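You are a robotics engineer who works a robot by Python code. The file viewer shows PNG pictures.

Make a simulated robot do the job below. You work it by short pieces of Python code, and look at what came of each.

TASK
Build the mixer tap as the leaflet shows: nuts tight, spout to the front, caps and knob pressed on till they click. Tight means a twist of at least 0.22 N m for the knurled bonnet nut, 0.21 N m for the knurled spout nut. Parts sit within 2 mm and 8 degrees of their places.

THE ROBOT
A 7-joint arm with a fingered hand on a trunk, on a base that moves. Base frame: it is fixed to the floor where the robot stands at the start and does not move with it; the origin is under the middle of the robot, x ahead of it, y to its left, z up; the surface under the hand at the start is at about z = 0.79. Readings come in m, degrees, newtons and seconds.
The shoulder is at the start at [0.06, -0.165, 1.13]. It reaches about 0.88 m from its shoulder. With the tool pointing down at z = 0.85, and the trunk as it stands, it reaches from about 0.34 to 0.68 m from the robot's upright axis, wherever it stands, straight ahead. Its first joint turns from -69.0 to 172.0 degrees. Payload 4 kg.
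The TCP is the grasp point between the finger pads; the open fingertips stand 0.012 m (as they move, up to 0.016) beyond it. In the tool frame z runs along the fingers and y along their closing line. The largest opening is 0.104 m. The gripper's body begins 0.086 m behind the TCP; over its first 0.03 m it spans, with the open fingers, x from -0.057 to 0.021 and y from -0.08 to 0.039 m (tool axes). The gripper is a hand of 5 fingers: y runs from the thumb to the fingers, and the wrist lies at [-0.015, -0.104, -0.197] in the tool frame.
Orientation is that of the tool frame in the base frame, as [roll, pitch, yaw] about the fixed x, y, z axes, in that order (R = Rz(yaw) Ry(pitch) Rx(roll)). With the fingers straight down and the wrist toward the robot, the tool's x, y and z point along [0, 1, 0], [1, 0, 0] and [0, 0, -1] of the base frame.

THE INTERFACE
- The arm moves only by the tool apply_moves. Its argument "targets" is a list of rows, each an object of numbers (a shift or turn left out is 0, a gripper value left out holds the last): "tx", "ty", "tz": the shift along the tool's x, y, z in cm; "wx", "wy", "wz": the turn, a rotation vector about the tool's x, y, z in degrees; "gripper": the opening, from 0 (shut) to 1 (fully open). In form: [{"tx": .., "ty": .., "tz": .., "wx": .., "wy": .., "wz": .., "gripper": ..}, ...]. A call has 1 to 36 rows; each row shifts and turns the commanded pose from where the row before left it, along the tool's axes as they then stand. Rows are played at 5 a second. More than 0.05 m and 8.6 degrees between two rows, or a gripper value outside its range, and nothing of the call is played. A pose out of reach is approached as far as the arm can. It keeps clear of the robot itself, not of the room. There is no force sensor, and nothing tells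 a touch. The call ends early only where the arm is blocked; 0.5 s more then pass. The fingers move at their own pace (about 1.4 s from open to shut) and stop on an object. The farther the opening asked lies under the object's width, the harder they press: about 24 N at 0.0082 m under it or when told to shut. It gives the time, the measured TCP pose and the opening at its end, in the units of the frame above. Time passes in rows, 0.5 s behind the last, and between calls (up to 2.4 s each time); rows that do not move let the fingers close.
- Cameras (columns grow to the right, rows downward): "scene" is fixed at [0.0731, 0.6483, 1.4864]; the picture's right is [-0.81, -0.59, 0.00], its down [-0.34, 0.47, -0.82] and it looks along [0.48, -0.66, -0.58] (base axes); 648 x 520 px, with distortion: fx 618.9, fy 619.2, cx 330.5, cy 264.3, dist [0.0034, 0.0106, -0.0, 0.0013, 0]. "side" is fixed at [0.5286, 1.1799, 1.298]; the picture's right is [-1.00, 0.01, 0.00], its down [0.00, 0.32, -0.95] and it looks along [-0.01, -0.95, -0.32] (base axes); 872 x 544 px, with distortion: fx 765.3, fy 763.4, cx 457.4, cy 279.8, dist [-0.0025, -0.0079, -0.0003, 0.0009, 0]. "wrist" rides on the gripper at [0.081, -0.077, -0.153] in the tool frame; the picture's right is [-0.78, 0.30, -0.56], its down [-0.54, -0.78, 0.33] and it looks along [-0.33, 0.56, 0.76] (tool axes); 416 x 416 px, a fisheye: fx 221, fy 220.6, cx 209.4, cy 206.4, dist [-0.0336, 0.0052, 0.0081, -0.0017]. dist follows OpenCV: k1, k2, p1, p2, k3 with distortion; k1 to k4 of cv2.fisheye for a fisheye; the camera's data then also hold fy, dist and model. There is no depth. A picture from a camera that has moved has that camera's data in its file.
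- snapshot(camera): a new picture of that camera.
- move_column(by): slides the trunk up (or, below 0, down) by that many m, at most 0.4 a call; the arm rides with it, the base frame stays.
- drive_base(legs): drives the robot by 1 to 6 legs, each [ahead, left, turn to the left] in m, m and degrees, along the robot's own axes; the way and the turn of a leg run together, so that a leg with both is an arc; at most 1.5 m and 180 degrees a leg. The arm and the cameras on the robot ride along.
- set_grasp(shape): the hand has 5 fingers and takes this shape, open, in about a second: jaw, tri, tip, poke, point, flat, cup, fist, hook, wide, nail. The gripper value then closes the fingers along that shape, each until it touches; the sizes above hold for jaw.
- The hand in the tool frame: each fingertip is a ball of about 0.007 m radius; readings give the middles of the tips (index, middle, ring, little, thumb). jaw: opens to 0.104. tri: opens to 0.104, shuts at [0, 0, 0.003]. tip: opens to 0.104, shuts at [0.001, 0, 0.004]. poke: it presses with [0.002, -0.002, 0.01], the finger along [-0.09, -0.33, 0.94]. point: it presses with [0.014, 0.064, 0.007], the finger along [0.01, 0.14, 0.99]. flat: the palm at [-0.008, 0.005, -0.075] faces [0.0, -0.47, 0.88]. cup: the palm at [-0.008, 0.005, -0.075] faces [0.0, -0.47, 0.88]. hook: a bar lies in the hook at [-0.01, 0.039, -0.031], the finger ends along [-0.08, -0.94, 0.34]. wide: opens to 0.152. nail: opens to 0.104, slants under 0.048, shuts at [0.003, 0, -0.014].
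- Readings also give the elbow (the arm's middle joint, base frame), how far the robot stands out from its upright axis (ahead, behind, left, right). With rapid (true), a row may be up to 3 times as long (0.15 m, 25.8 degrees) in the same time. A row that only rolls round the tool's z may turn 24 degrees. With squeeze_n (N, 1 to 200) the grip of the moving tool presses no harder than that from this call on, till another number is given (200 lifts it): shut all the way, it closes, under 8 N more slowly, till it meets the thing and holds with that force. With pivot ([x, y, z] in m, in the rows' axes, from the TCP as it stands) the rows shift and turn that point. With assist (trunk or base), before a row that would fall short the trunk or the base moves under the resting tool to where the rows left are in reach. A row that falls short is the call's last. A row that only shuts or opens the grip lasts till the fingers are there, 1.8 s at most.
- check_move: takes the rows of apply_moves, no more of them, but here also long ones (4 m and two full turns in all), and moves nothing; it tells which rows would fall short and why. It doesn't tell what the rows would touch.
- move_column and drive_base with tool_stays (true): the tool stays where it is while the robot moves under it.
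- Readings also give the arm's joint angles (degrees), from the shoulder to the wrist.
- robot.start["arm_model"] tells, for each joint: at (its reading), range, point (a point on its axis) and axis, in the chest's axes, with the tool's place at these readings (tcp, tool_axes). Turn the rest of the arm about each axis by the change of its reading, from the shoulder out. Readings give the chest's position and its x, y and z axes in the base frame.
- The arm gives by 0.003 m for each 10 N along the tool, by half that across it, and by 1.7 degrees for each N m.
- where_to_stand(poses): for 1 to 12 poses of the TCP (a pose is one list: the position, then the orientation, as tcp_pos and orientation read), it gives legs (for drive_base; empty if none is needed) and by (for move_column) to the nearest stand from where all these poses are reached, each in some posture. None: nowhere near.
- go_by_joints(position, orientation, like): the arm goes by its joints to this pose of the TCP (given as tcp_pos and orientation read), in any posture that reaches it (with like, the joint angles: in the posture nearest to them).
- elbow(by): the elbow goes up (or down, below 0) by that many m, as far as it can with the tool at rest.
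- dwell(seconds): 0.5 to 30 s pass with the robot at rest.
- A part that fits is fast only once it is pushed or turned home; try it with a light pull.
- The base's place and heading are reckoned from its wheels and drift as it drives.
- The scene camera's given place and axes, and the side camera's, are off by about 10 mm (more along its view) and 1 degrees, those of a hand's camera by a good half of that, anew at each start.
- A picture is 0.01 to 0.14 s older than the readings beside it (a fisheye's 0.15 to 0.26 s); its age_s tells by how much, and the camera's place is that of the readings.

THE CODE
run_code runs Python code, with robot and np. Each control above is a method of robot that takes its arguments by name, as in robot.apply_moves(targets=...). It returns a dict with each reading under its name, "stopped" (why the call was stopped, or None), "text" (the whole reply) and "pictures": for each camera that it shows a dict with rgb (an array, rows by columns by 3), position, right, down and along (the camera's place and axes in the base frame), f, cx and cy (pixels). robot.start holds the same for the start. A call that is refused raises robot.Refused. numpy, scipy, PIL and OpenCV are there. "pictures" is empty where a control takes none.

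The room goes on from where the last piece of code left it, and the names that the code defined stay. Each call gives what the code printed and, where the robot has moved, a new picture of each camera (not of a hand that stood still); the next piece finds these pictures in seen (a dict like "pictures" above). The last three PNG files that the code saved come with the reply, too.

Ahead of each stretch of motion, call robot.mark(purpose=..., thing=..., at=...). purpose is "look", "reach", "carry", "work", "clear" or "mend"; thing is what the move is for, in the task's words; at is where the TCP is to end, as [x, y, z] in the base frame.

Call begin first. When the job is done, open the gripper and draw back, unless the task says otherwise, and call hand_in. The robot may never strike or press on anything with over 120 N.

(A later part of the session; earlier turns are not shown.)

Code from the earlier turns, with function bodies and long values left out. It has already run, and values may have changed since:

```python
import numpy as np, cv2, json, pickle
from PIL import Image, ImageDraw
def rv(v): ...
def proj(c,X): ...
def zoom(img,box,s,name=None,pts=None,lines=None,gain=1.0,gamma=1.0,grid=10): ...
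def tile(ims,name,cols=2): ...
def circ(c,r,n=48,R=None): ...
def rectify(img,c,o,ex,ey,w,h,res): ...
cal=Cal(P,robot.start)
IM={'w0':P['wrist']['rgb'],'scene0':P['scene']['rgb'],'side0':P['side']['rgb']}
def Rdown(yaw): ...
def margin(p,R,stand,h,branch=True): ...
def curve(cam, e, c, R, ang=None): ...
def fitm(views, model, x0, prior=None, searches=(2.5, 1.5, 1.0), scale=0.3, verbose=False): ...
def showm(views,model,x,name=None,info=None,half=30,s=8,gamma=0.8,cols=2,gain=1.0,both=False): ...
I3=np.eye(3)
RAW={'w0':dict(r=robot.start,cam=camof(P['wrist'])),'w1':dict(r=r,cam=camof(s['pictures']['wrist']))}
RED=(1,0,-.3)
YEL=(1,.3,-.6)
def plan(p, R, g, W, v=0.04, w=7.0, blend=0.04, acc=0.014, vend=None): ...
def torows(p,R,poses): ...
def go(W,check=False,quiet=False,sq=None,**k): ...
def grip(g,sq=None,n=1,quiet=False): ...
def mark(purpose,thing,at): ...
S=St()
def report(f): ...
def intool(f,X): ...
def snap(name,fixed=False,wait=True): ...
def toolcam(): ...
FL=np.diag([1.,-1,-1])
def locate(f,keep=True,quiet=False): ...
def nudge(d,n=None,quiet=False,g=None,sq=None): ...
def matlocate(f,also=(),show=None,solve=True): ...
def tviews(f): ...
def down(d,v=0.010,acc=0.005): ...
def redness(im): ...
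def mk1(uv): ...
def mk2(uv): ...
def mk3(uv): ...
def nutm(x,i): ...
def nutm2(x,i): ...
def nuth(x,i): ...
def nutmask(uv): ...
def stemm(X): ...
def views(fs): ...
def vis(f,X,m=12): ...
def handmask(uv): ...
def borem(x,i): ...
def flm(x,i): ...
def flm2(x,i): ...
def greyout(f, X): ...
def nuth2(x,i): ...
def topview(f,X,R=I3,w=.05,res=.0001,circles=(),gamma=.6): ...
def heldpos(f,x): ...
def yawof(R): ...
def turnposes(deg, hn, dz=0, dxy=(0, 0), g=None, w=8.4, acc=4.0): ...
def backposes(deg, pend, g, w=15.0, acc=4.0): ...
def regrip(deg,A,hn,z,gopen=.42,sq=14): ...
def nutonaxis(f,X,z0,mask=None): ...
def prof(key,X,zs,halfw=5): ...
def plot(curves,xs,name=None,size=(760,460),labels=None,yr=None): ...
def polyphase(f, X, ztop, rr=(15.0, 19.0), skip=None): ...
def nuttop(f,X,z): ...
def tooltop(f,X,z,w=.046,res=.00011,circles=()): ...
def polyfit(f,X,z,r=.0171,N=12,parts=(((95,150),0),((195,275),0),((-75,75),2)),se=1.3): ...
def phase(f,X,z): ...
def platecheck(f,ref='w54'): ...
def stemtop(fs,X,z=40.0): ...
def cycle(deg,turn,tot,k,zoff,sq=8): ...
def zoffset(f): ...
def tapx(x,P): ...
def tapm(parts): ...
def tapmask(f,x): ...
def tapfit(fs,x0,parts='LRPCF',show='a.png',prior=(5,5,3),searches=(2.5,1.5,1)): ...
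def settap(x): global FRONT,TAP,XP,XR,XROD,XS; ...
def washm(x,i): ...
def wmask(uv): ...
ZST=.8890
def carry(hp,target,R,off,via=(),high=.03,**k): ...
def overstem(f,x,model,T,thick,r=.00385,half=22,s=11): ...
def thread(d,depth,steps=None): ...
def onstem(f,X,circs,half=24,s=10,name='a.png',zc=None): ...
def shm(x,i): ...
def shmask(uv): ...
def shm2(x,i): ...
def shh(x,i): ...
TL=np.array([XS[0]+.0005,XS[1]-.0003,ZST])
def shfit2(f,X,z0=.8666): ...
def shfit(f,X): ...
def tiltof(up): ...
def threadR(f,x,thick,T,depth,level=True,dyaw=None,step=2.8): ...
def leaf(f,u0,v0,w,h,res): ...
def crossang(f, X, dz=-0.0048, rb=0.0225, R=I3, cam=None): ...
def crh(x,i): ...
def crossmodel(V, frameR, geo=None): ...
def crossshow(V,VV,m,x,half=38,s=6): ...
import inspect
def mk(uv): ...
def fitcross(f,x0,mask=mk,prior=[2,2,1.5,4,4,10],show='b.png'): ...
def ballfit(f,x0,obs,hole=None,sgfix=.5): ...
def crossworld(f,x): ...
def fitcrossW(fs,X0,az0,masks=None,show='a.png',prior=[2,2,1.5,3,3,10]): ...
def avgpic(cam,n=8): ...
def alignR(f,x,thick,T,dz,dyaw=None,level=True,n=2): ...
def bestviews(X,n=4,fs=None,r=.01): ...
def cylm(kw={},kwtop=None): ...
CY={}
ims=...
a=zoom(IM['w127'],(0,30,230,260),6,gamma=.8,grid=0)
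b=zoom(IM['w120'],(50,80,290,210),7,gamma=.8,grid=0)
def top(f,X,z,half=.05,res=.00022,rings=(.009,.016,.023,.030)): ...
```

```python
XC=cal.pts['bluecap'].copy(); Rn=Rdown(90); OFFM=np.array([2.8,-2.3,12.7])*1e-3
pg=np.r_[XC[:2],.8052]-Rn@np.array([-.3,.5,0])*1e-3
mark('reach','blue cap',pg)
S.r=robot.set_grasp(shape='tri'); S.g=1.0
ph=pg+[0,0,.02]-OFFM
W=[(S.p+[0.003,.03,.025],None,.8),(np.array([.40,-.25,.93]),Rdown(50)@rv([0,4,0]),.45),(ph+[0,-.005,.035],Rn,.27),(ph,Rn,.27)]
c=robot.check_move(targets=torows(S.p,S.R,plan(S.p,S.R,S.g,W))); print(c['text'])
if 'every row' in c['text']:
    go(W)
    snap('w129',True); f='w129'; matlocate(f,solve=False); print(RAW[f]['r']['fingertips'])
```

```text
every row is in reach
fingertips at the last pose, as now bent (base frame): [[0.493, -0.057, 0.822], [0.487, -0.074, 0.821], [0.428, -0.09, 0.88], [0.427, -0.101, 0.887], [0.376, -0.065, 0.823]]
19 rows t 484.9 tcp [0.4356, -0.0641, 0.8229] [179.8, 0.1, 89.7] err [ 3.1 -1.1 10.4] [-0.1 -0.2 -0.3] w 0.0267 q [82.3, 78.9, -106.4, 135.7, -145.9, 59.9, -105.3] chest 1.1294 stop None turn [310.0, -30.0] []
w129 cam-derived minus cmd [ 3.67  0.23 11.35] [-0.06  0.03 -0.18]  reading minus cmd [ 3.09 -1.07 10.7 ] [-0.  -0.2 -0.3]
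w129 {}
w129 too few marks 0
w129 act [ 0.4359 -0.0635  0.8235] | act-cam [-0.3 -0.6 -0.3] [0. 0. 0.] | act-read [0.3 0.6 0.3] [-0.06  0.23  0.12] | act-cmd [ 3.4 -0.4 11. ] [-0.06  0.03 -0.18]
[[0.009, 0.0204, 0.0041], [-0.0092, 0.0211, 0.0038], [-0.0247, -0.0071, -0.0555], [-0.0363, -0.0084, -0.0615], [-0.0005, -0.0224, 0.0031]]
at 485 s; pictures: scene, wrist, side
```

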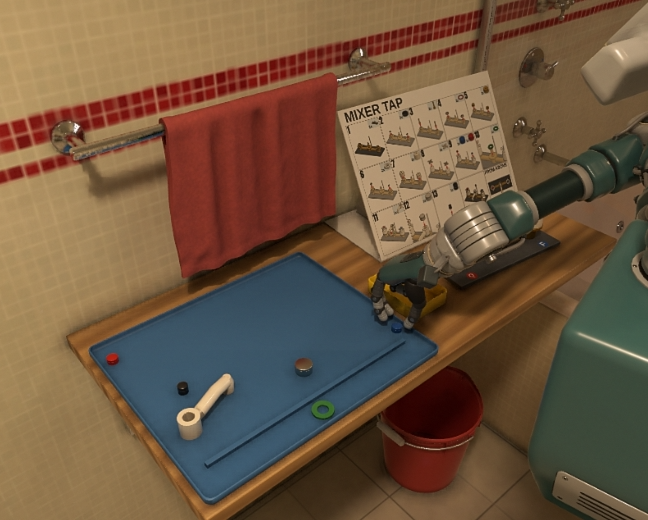

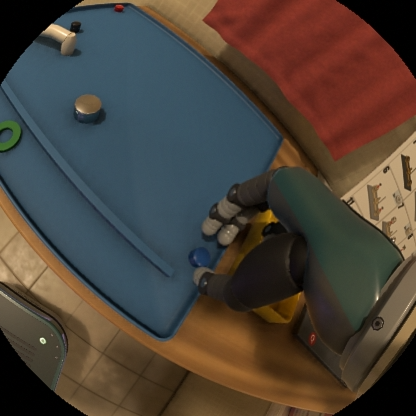

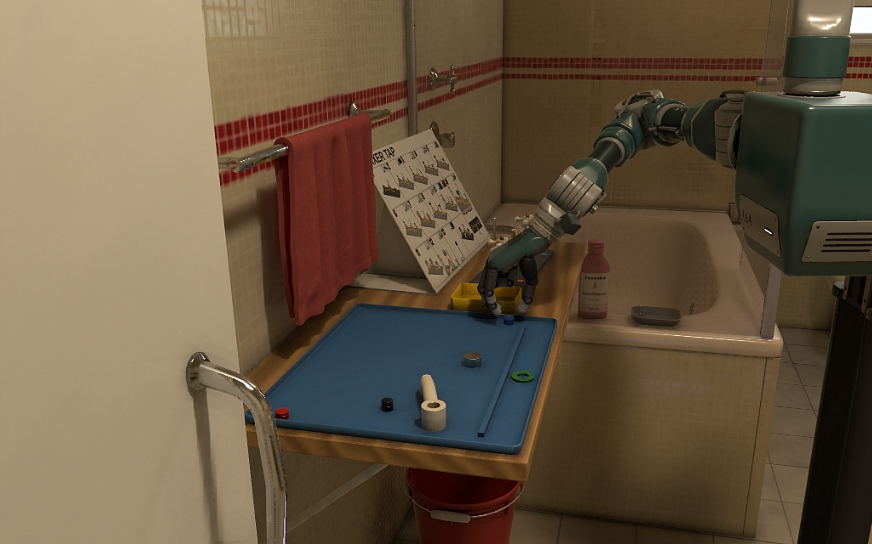

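```python
def capw(f,X,r=8.95,h=10,kw={},kt=dict(pol=-1),mask=None,show='a.png'):
    m0=cylm(kw,kt); m=lambda x,i:m0([x[0],x[1],x[2],r,h],i)
    V=[(IM[f],cal.cam(f),mask)]
    x,inf=fitm(V,m,np.array(X)*1e3,prior=[4,4,.2],searches=(3,1.5,1)); print('cap',x.round(2),inf['sd'].round(2),round(inf['rms'],2),inf['per'])
    if show: showm(V,m,x,show,half=24,s=12,gamma=.6,both=True)
    return x*1e-3
Xw=capw(f,XC); print('vs map',(Xw-XC)*1e3,'in tool',intool(f,Xw)*1e3)
```

```text
cap [436.02 -65.78 803.9 ] [0.15 0.17 0.3 ] 0.25 [(0, 0, 28, -0.28), (0, 1, 26, -0.09), (0, 2, 22, -0.04), (0, 3, 4, -0.0), (0, 4, 4, 0.06)]
vs map [ 0.2051 -0.1443 -0.0625] in tool [-2.3017  0.1447 19.6294]
at 485 s; pictures: a.png
```

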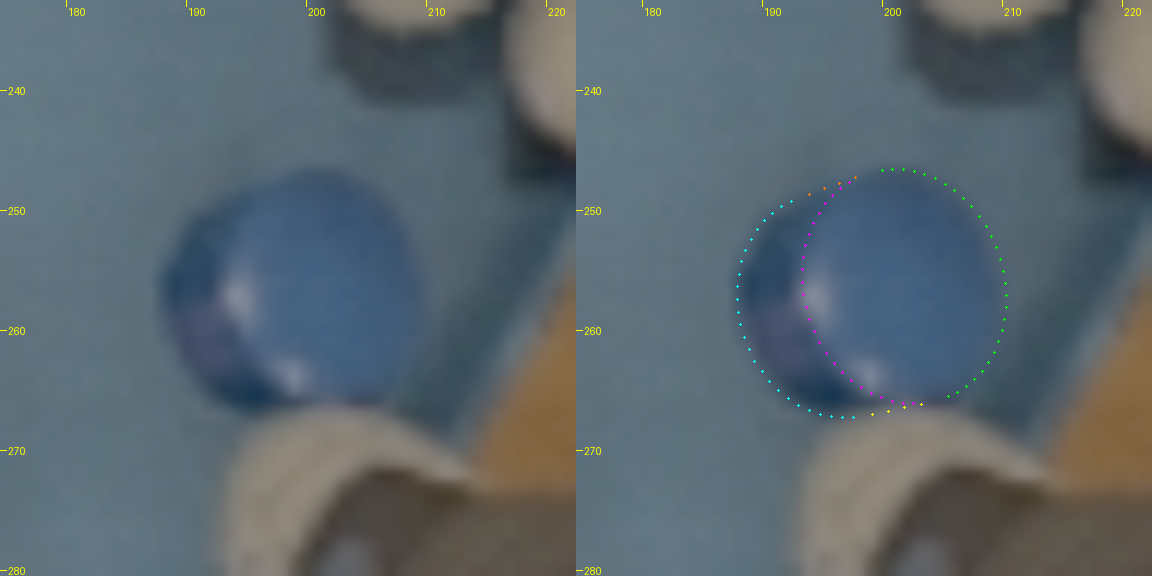

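```python
down([-1.9,-.1,18.4])
grip(0,sq=8,n=3)
snap('w130',True); f='w130'; print(RAW[f]['r']['fingertips']); report(f)
def caph(f,x0,r=8.95,h=10,kw={},kt=dict(pol=-1),mask=None,show='a.png',prior=[2,2,1,3,3],bottom=True,three=False):
    def m(x,i):
        c=np.array(x[:3])*1e-3; R=rv([x[3],x[4],0])@FL; r_=r*1e-3; h_=h*1e-3
        E=[dict(r=r_,z=0,a=(95,265),**kw),dict(r=r_,z=0,a=(-75,75),**kt)]
        if bottom: E+=[dict(r=r_,z=-h_,a=(-80,80),**kw)]
        return c,R,E
    V=tviews(f); V0=[(V[0][0],V[0][1],mask)]+([V[1],V[2]] if three else [])
    x,inf=fitm(V0,m,x0,prior=prior,searches=(2.5,1.5,1)); print('held',x.round(2),inf['sd'].round(2),round(inf['rms'],2),inf['per'])
    if show: tile(showm(V[:1],m,x,half=24,s=10,gamma=.6,both=True)+showm(V[1:],m,x,half=15,s=16,gamma=.6,both=True),show,2)
    return x,m
xc,mc=caph(f,[0,.5,1,0,0])
```

```text
4 rows t 486.6 tcp [0.4351, -0.067, 0.8066] [179.8, 0.0, 89.7] err [ 2.7 -2.1 12.5] [-0.  -0.2 -0.3] w 0.027 q [80.0, 78.5, -107.4, 134.3, -149.3, 58.1, -103.8] chest 1.1294 stop None turn [310.0, -40.0] []
3 rows t 488.1 tcp [0.4344, -0.0682, 0.8066] [179.8, 0.0, 89.7] err [ 2.  -3.3 12.5] [-0.  -0.2 -0.3] w 0.0068 q [79.9, 78.6, -107.4, 134.3, -149.3, 57.9, -103.9] chest 1.1294 stop None turn [310.0, -40.0] []
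w130 cam-derived minus cmd [ 2.75 -1.66 12.04] [-0.02 -0.08 -0.25]  reading minus cmd [ 2.09 -3.17 12.6 ] [-0.  -0.2 -0.3]
[[0.0087, 0.0101, 0.005], [-0.0084, 0.0117, 0.0038], [-0.0251, -0.0076, -0.0636], [-0.0356, -0.0072, -0.068], [0.0002, -0.015, 0.0027]]
w130 act [ 0.4348 -0.0673  0.8064] | act-cam [-0.3 -0.8  0.3] [0. 0. 0.] | act-read [ 0.3  0.8 -0.3] [-0.02  0.12  0.05] | act-cmd [ 2.4 -2.4 12.3] [-0.02 -0.08 -0.25]
held [-2.69  1.61  8.14  0.34 -0.87] [0.86 0.75 1.71 1.77 1.32] 0.38 [(0, 0, 24, -0.03), (0, 1, 22, -0.11), (0, 2, 23, -0.06)]
at 489 s; pictures: scene, wrist, side, a.png
```

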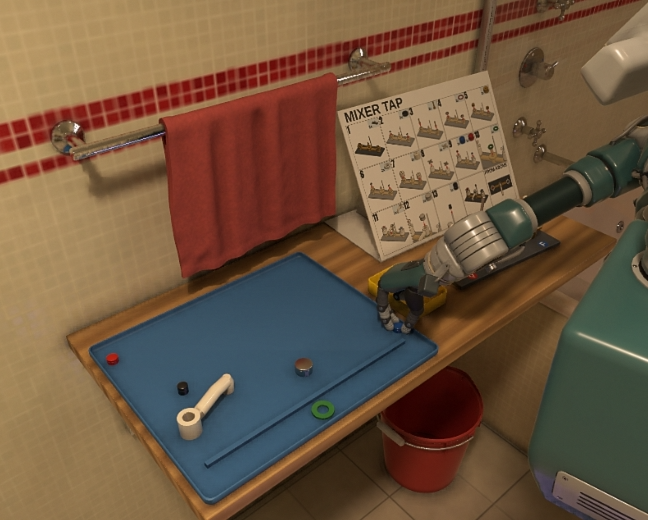

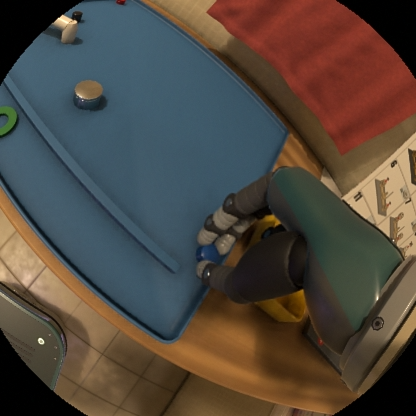

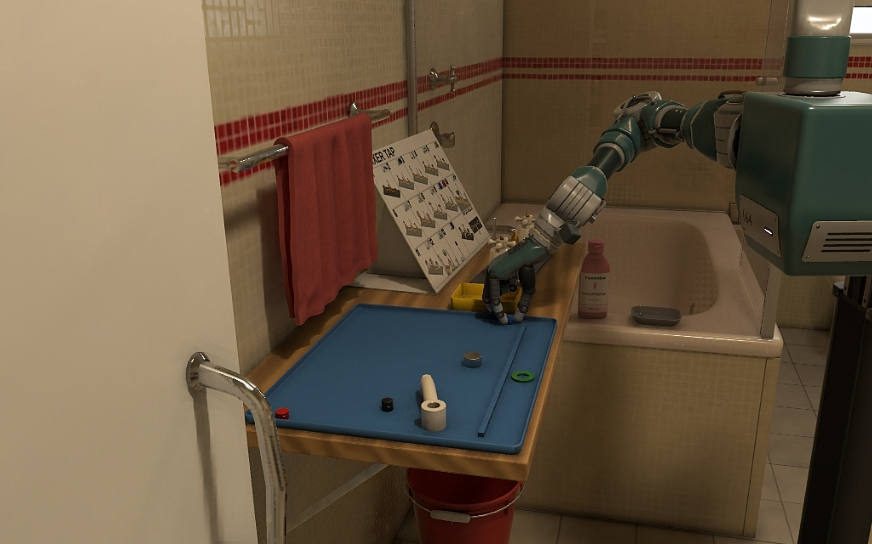

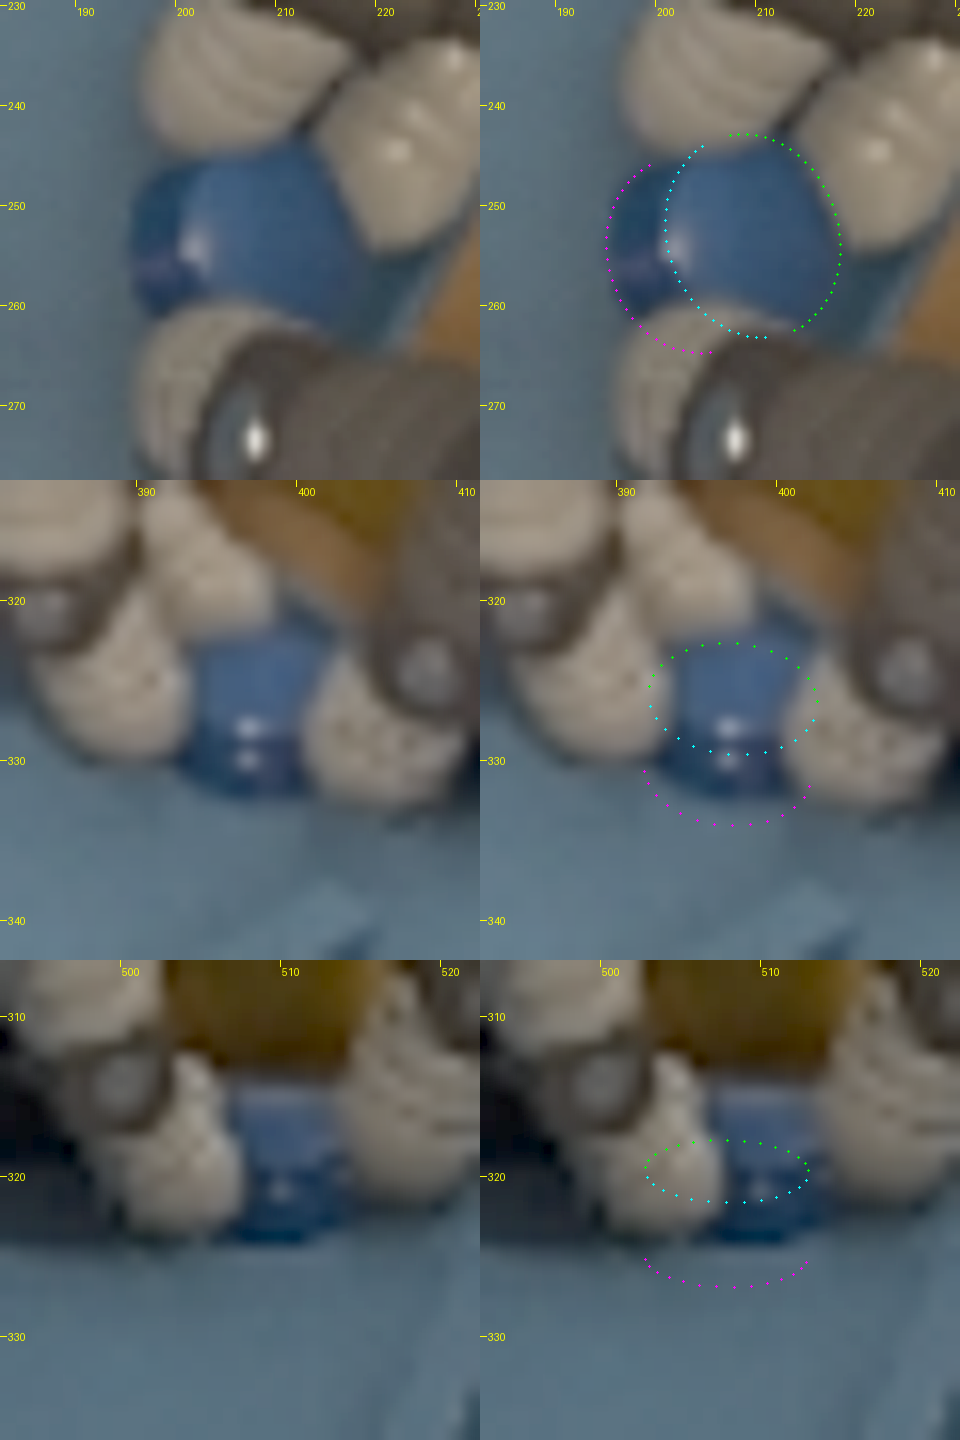

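```python
def capmask(uv):
    P1=np.array([(190,232),(222,228),(235,245),(230,256),(219,255),(212.5,242.5),(209,244),(205,245.6),(199,244.5),(195,240)],np.float32)
    P2=np.array([(192,264),(199,259.8),(206,258.8),(212,260.8),(216,262.5),(230,265),(230,290),(190,290)],np.float32)
    return np.array([cv2.pointPolygonTest(P1,(float(u[0]),float(u[1])),True)<-.8 and cv2.pointPolygonTest(P2,(float(u[0]),float(u[1])),True)<-.8 for u in uv])
xc,mc=caph(f,[0,-.6,2.4,0,0],mask=capmask,prior=[2,2,.1,.5,.5])
print(heldpos(f,xc))
```

```text
held [-0.11 -1.04  2.4  -0.01 -0.5 ] [0.17 0.25 0.13 0.65 1.48] 0.4 [(0, 0, 5, 0.68), (0, 1, 13, 0.24), (0, 2, 17, -0.08)]
[ 0.4338 -0.0675  0.804 ]
at 489 s; pictures: a.png
```

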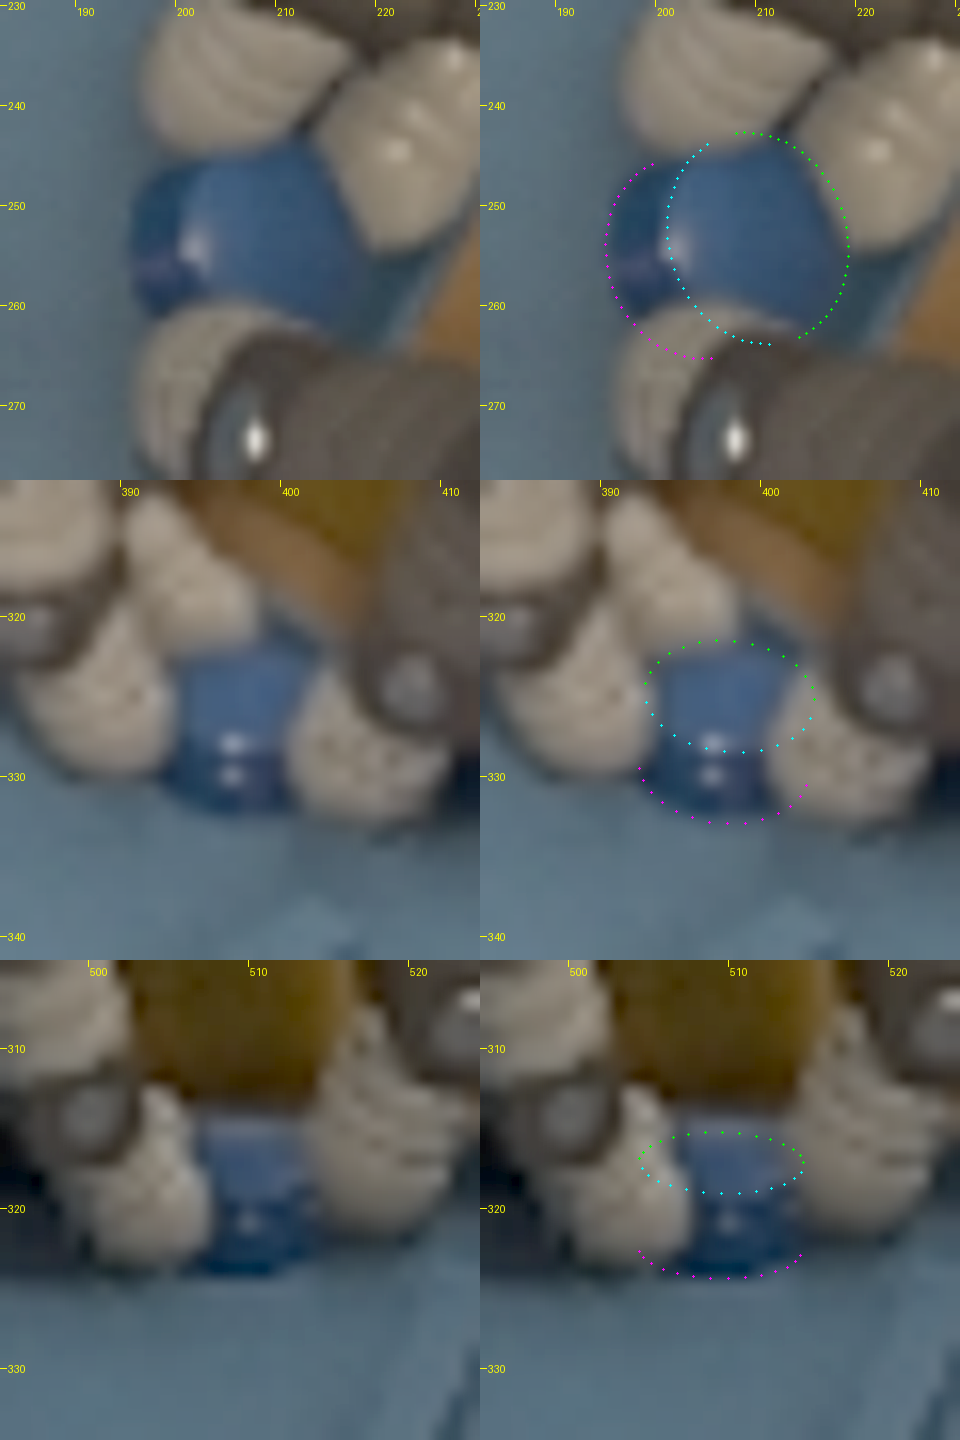

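```python
mark('carry','blue cap',[.366,-.478,.904])
nudge([0,0,18],3)
snap('w131',True); f='w131'; print(RAW[f]['r']['fingertips']); report(f)
xc,mc=caph(f,xc,mask=capmask,prior=[1,1,.5,2,2])
```

```text
3 rows t 489.6 tcp [0.4361, -0.0668, 0.8256] [179.8, 0.0, 89.7] err [ 3.7 -1.9 13.5] [-0.  -0.2 -0.3] w 0.0064 q [81.9, 79.7, -105.7, 135.7, -145.5, 59.5, -106.2] chest 1.1294 stop None turn [310.0, -30.0] []
w131 cam-derived minus cmd [ 3.84 -0.74 13.57] [-0.05 -0.07 -0.24]  reading minus cmd [ 3.89 -2.07 13.5 ] [-0.  -0.2 -0.3]
[[0.0087, 0.0101, 0.005], [-0.0084, 0.0117, 0.0038], [-0.0249, -0.0044, -0.0649], [-0.037, -0.0058, -0.0709], [0.0002, -0.015, 0.0027]]
w131 act [ 0.4363 -0.0663  0.8256] | act-cam [ 0.  -0.7 -0. ] [0. 0. 0.] | act-read [-0.   0.7  0. ] [-0.05  0.13  0.06] | act-cmd [ 3.9 -1.4 13.5] [-0.05 -0.07 -0.24]
held [ 0.24 -0.65  2.57  0.21 -2.77] [0.4  0.36 0.7  1.99 1.5 ] 0.27 [(0, 0, 8, -0.03), (0, 1, 13, -0.03), (0, 2, 16, -0.1)]
at 490 s; pictures: scene, wrist, side, a.png
```

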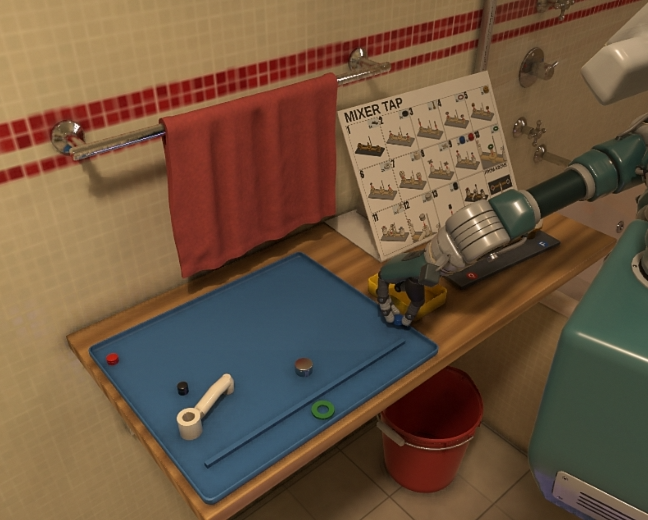

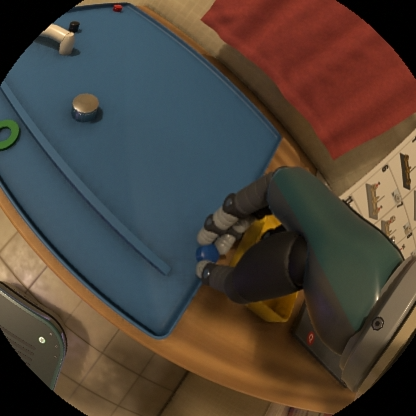

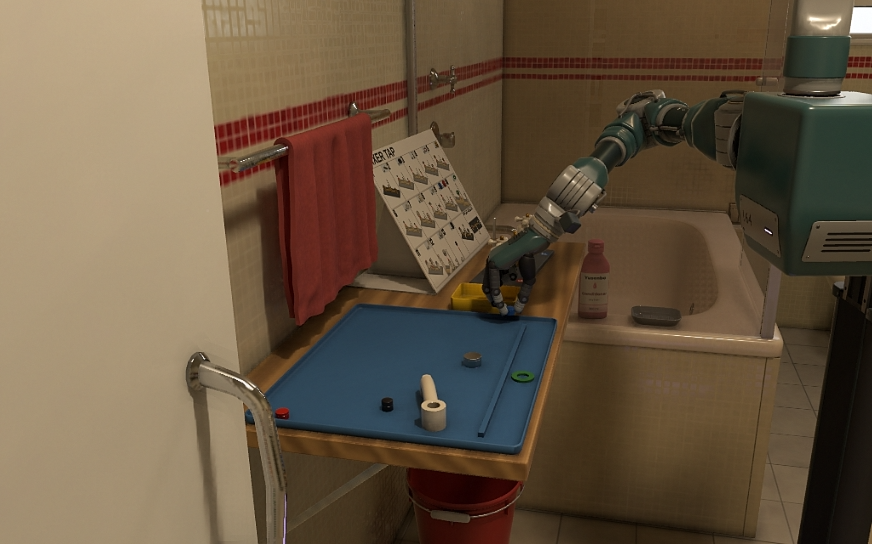

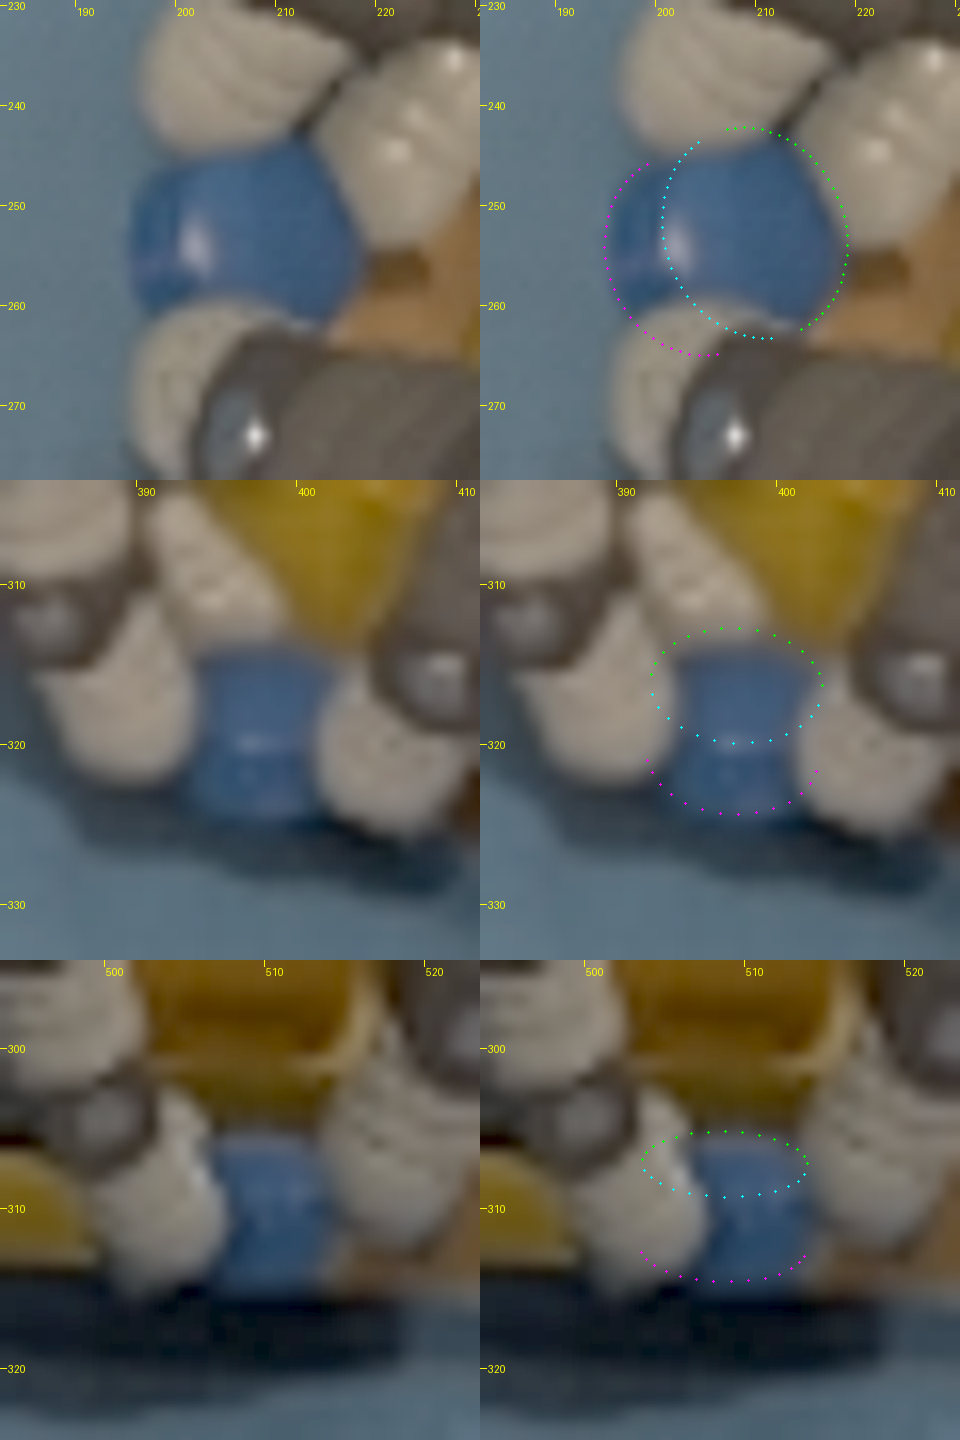

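```python
hp=np.array([0.1,-.8,12.5]); Rn=Rdown(25); OFFR=np.array([1.3,-2.2,12.8])*1e-3
TR2=np.array([.3661,-.4782,.889])
tgt=np.r_[TR2[:2],ZST+.004]; p0=S.p.copy()
W=carry(hp,tgt,Rn,OFFR,via=[(p0+[0,-.005,.04],),(np.array([.385,-.22,.92]),Rdown(58)),(np.array([.367,-.40,.925]),Rdown(32))],high=.022)
c=robot.check_move(targets=torows(S.p,S.R,plan(S.p,S.R,S.g,W))); print(c['text'])
if 'every row' in c['text']:
    go(W)
    snap('w132',True); f='w132'; locate(f); report(f); print(RAW[f]['r']['fingertips'])
    xc,mc=caph(f,[.1,-.8,2.5,0,-1],mask=capmask,prior=[1,1,.3,1.5,1.5],show='b.png')
    overstem(f,xc,mc,TR2,.010)
```

```text
every row is in reach
fingertips at the last pose, as now bent (base frame): [[0.379, -0.484, 0.9], [0.364, -0.492, 0.901], [0.342, -0.484, 0.97], [0.331, -0.489, 0.976], [0.361, -0.465, 0.902]]
19 rows t 494.5 tcp [0.3648, -0.4795, 0.9048] [-179.9, 0.0, 25.0] err [-0.2 -2.7 12.1] [ 0.1  0.  -0. ] w 0.0074 q [97.4, 107.5, -98.9, 100.6, -125.5, 70.3, -115.5] chest 1.1287 stop None turn [150.0, -40.0] []
w132 cam-derived minus cmd [ 2.04 -2.47 13.39] [0.18 0.02 0.09]  reading minus cmd [-0.25 -2.63 12.1 ] [ 0.09  0.04 -0.  ]
w132 marks 74 rms 0.047 dp [-0.1  -0.25  0.61  0.02  0.08 -0.02]
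w132 act [ 0.3658 -0.4796  0.9061] | act-cam [-1.2 -0.3 -0. ] [ 0.02  0.08 -0.02] | act-read [ 1.  -0.2  1.3] [0.11 0.06 0.07] | act-cmd [ 0.8 -2.8 13.4] [0.2  0.1  0.07]
[[0.0084, 0.0099, 0.0052], [-0.0097, 0.011, 0.0038], [-0.0253, -0.0037, -0.0655], [-0.037, -0.0058, -0.0709], [0.0002, -0.0142, 0.003]]
held [ 0.95 -2.64  2.52  0.28 -5.28] [0.37 0.44 0.4  1.97 2.58] 0.45 [(0, 0, 10, -0.06), (0, 1, 8, 0.03), (0, 2, 15, 0.04)]
hole bottom - stem top [-1.3966  1.1233  4.5811] axis [0.0873 0.0311 0.9957]
at 495 s; pictures: scene, wrist, side, b.png, a.png
```

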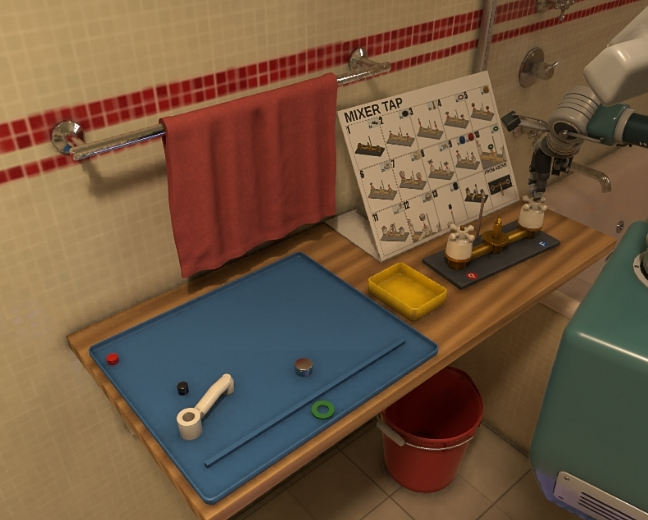

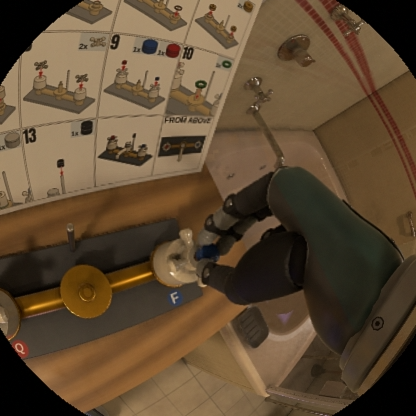

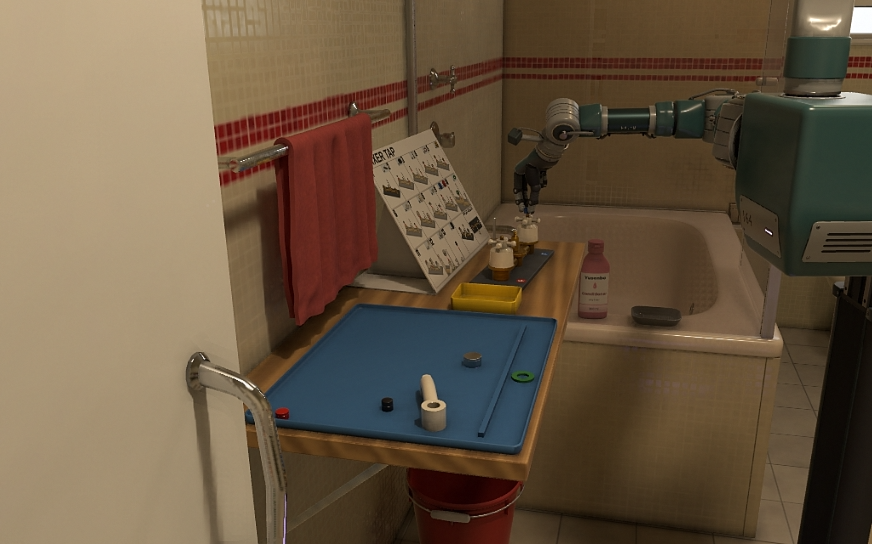

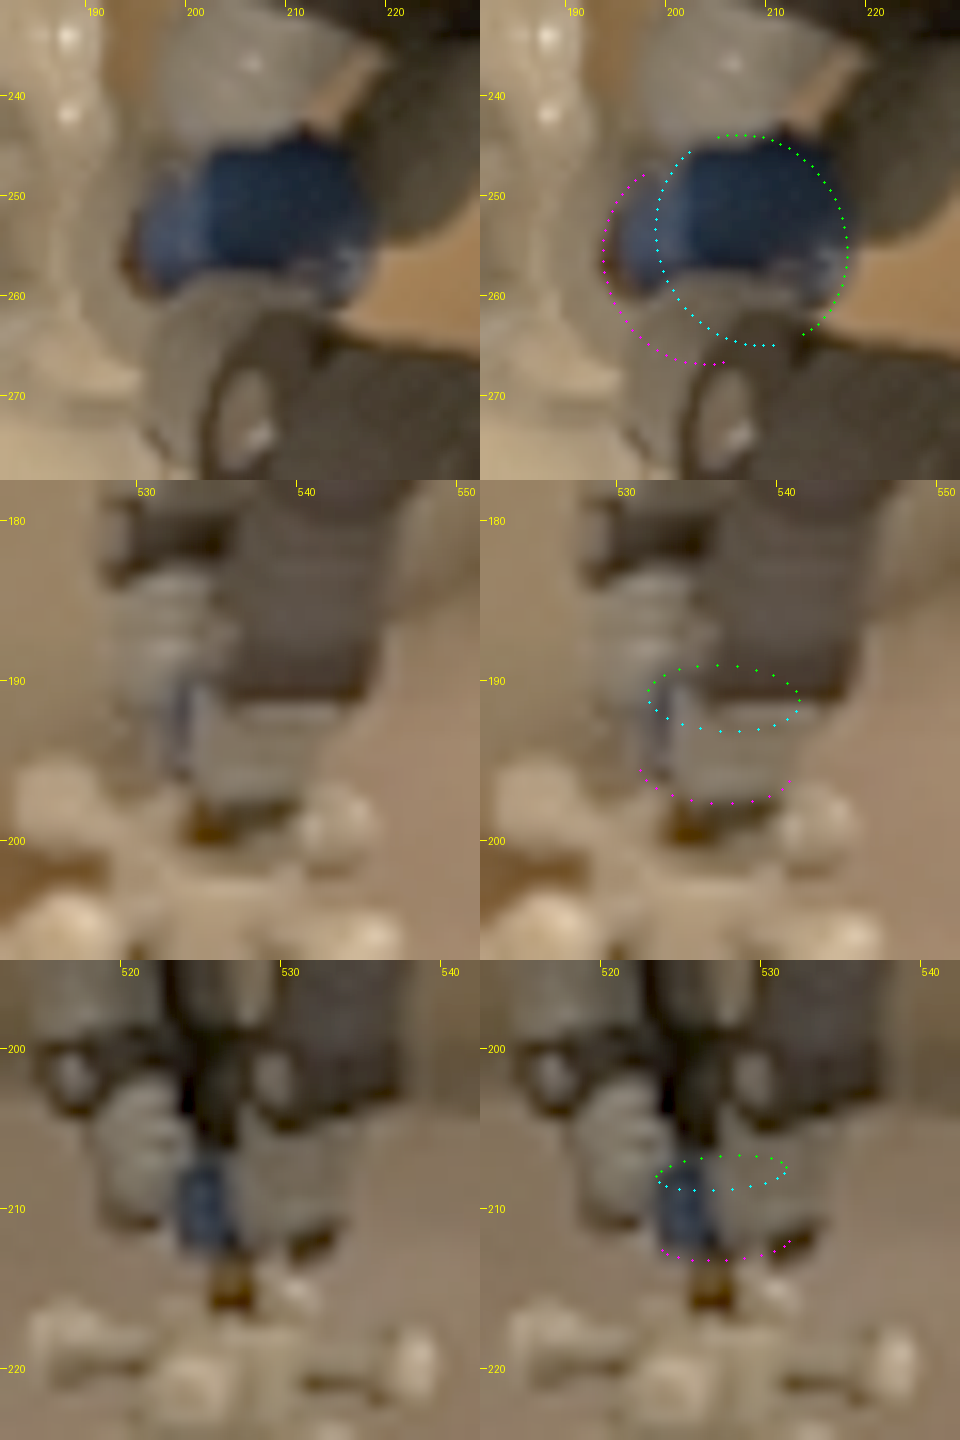

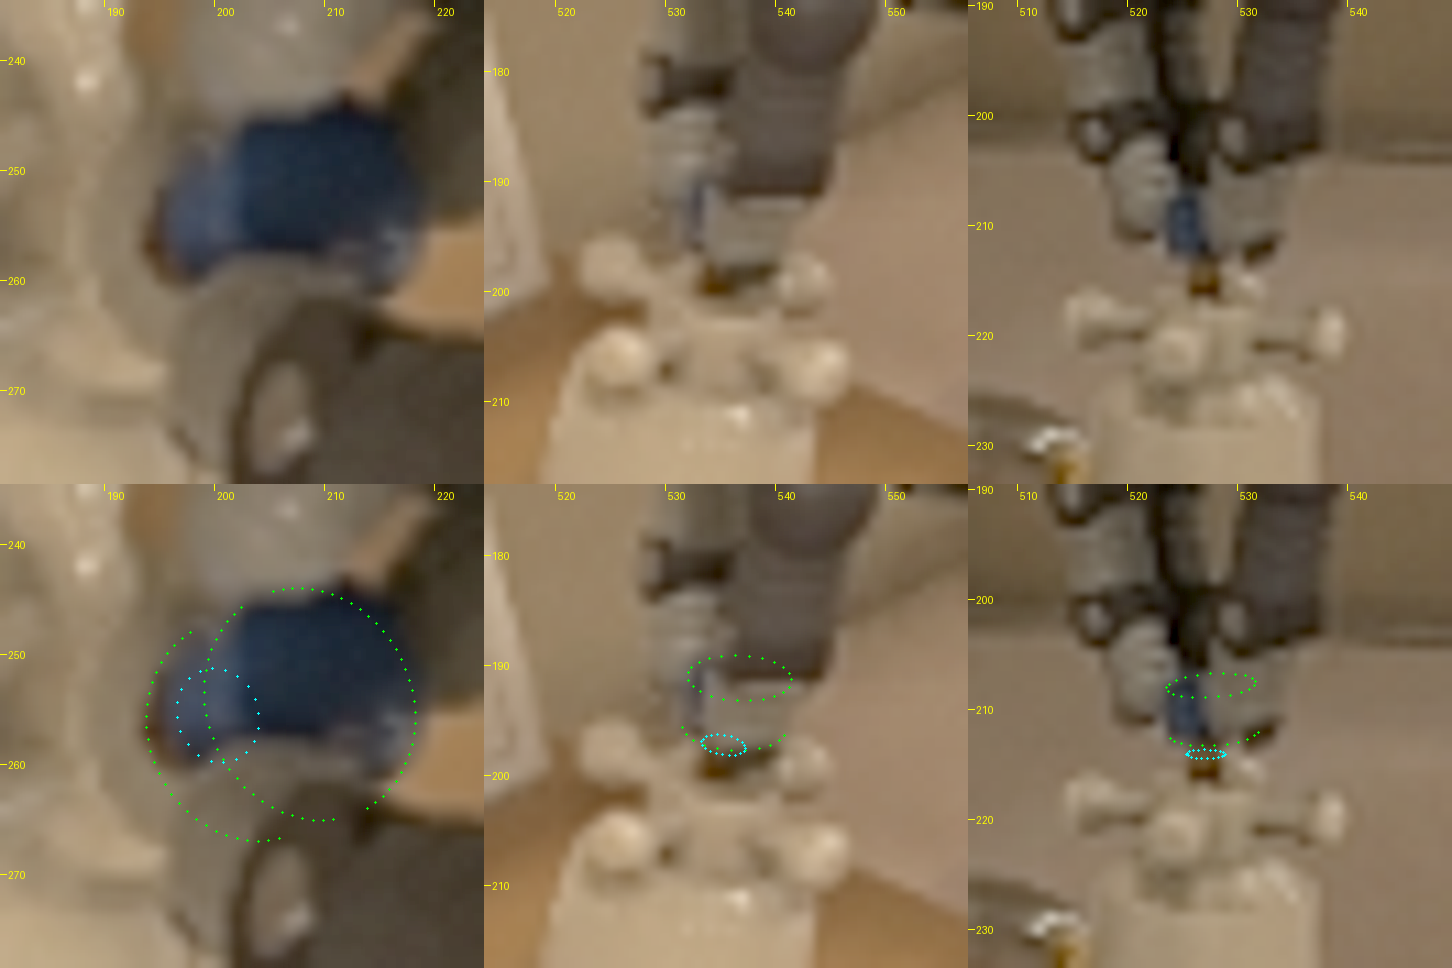

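```python
ims=[]
for k in ('w130','w131','w132'):
    im=IM[k].astype(float); q=(im[...,2]-im[...,0])/(im.sum(2)+30)
    Q=np.clip(128+q*500,0,255).astype(np.uint8)
    ims.append(zoom(np.dstack([Q]*3),(186,232,230,276),12))
for k in ('w130','w131','w132'):
    cc,R,E=mc(np.array([0,-.7,2.5,0,-1]),0); L=[curve(toolcam(),e,cc,R)[0] for e in E]
    ims.append(zoom(IM[k],(186,232,230,276),12,gamma=.55,lines=L))
tile(ims,'a.png',3)
```

```text
at 495 s; pictures: a.png
```

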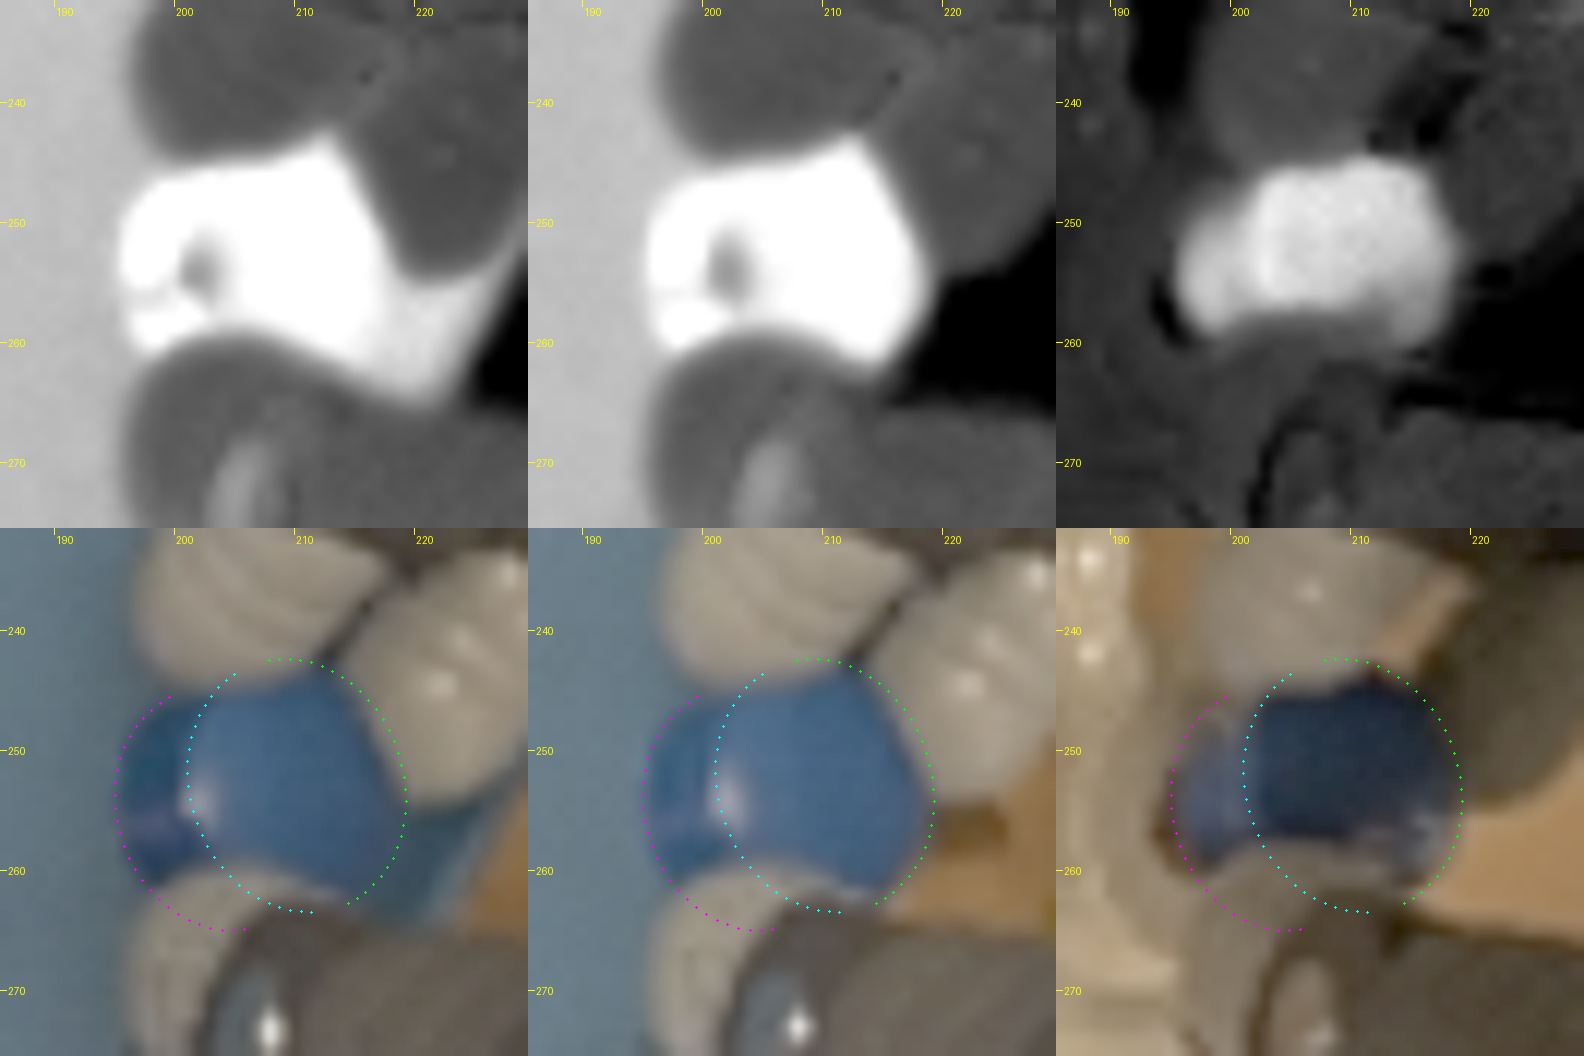

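```python
def stemtip(fs,T,show='a.png'):
    V=views(fs)
    def m(x,i):
        c=np.array(x[:3])*1e-3; r=x[3]*1e-3
        if V[i][1]['model']=='fisheye': E=[dict(r=r,z=-.0003,a=(100,260),w=YEL,pol=-1),dict(r=r,z=(-.004,-.0005),side=1,w=YEL,pol=-1),dict(r=r,z=(-.004,-.0005),side=-1,w=YEL,pol=-1)]
        else: E=[dict(r=r,z=(-.004,-.001),side=s,pol=1) for s in (1,-1)]
        return c,I3,E
    ims=[]
    for v in V:
        u=np.round(proj(v[1],T)); L=[proj(v[1],circ(T,.0039,30)),proj(v[1],circ(T-[0,0,.0052],.0039,30))]
        box=(u[0]-12,u[1]-12,u[0]+12,u[1]+12); ims.append((zoom(v[0],box,16,gamma=.6),zoom(v[0],box,16,gamma=.6,lines=L)))
    tile([a for a,b in ims]+[b for a,b in ims],show,len(ims))
stemtip(['w127','w128','sidew128','w132'],TR2)
stemtip(['w120','w121','w127','sidew128'],TL,'b.png')
```

```text
at 495 s; pictures: a.png, b.png
```

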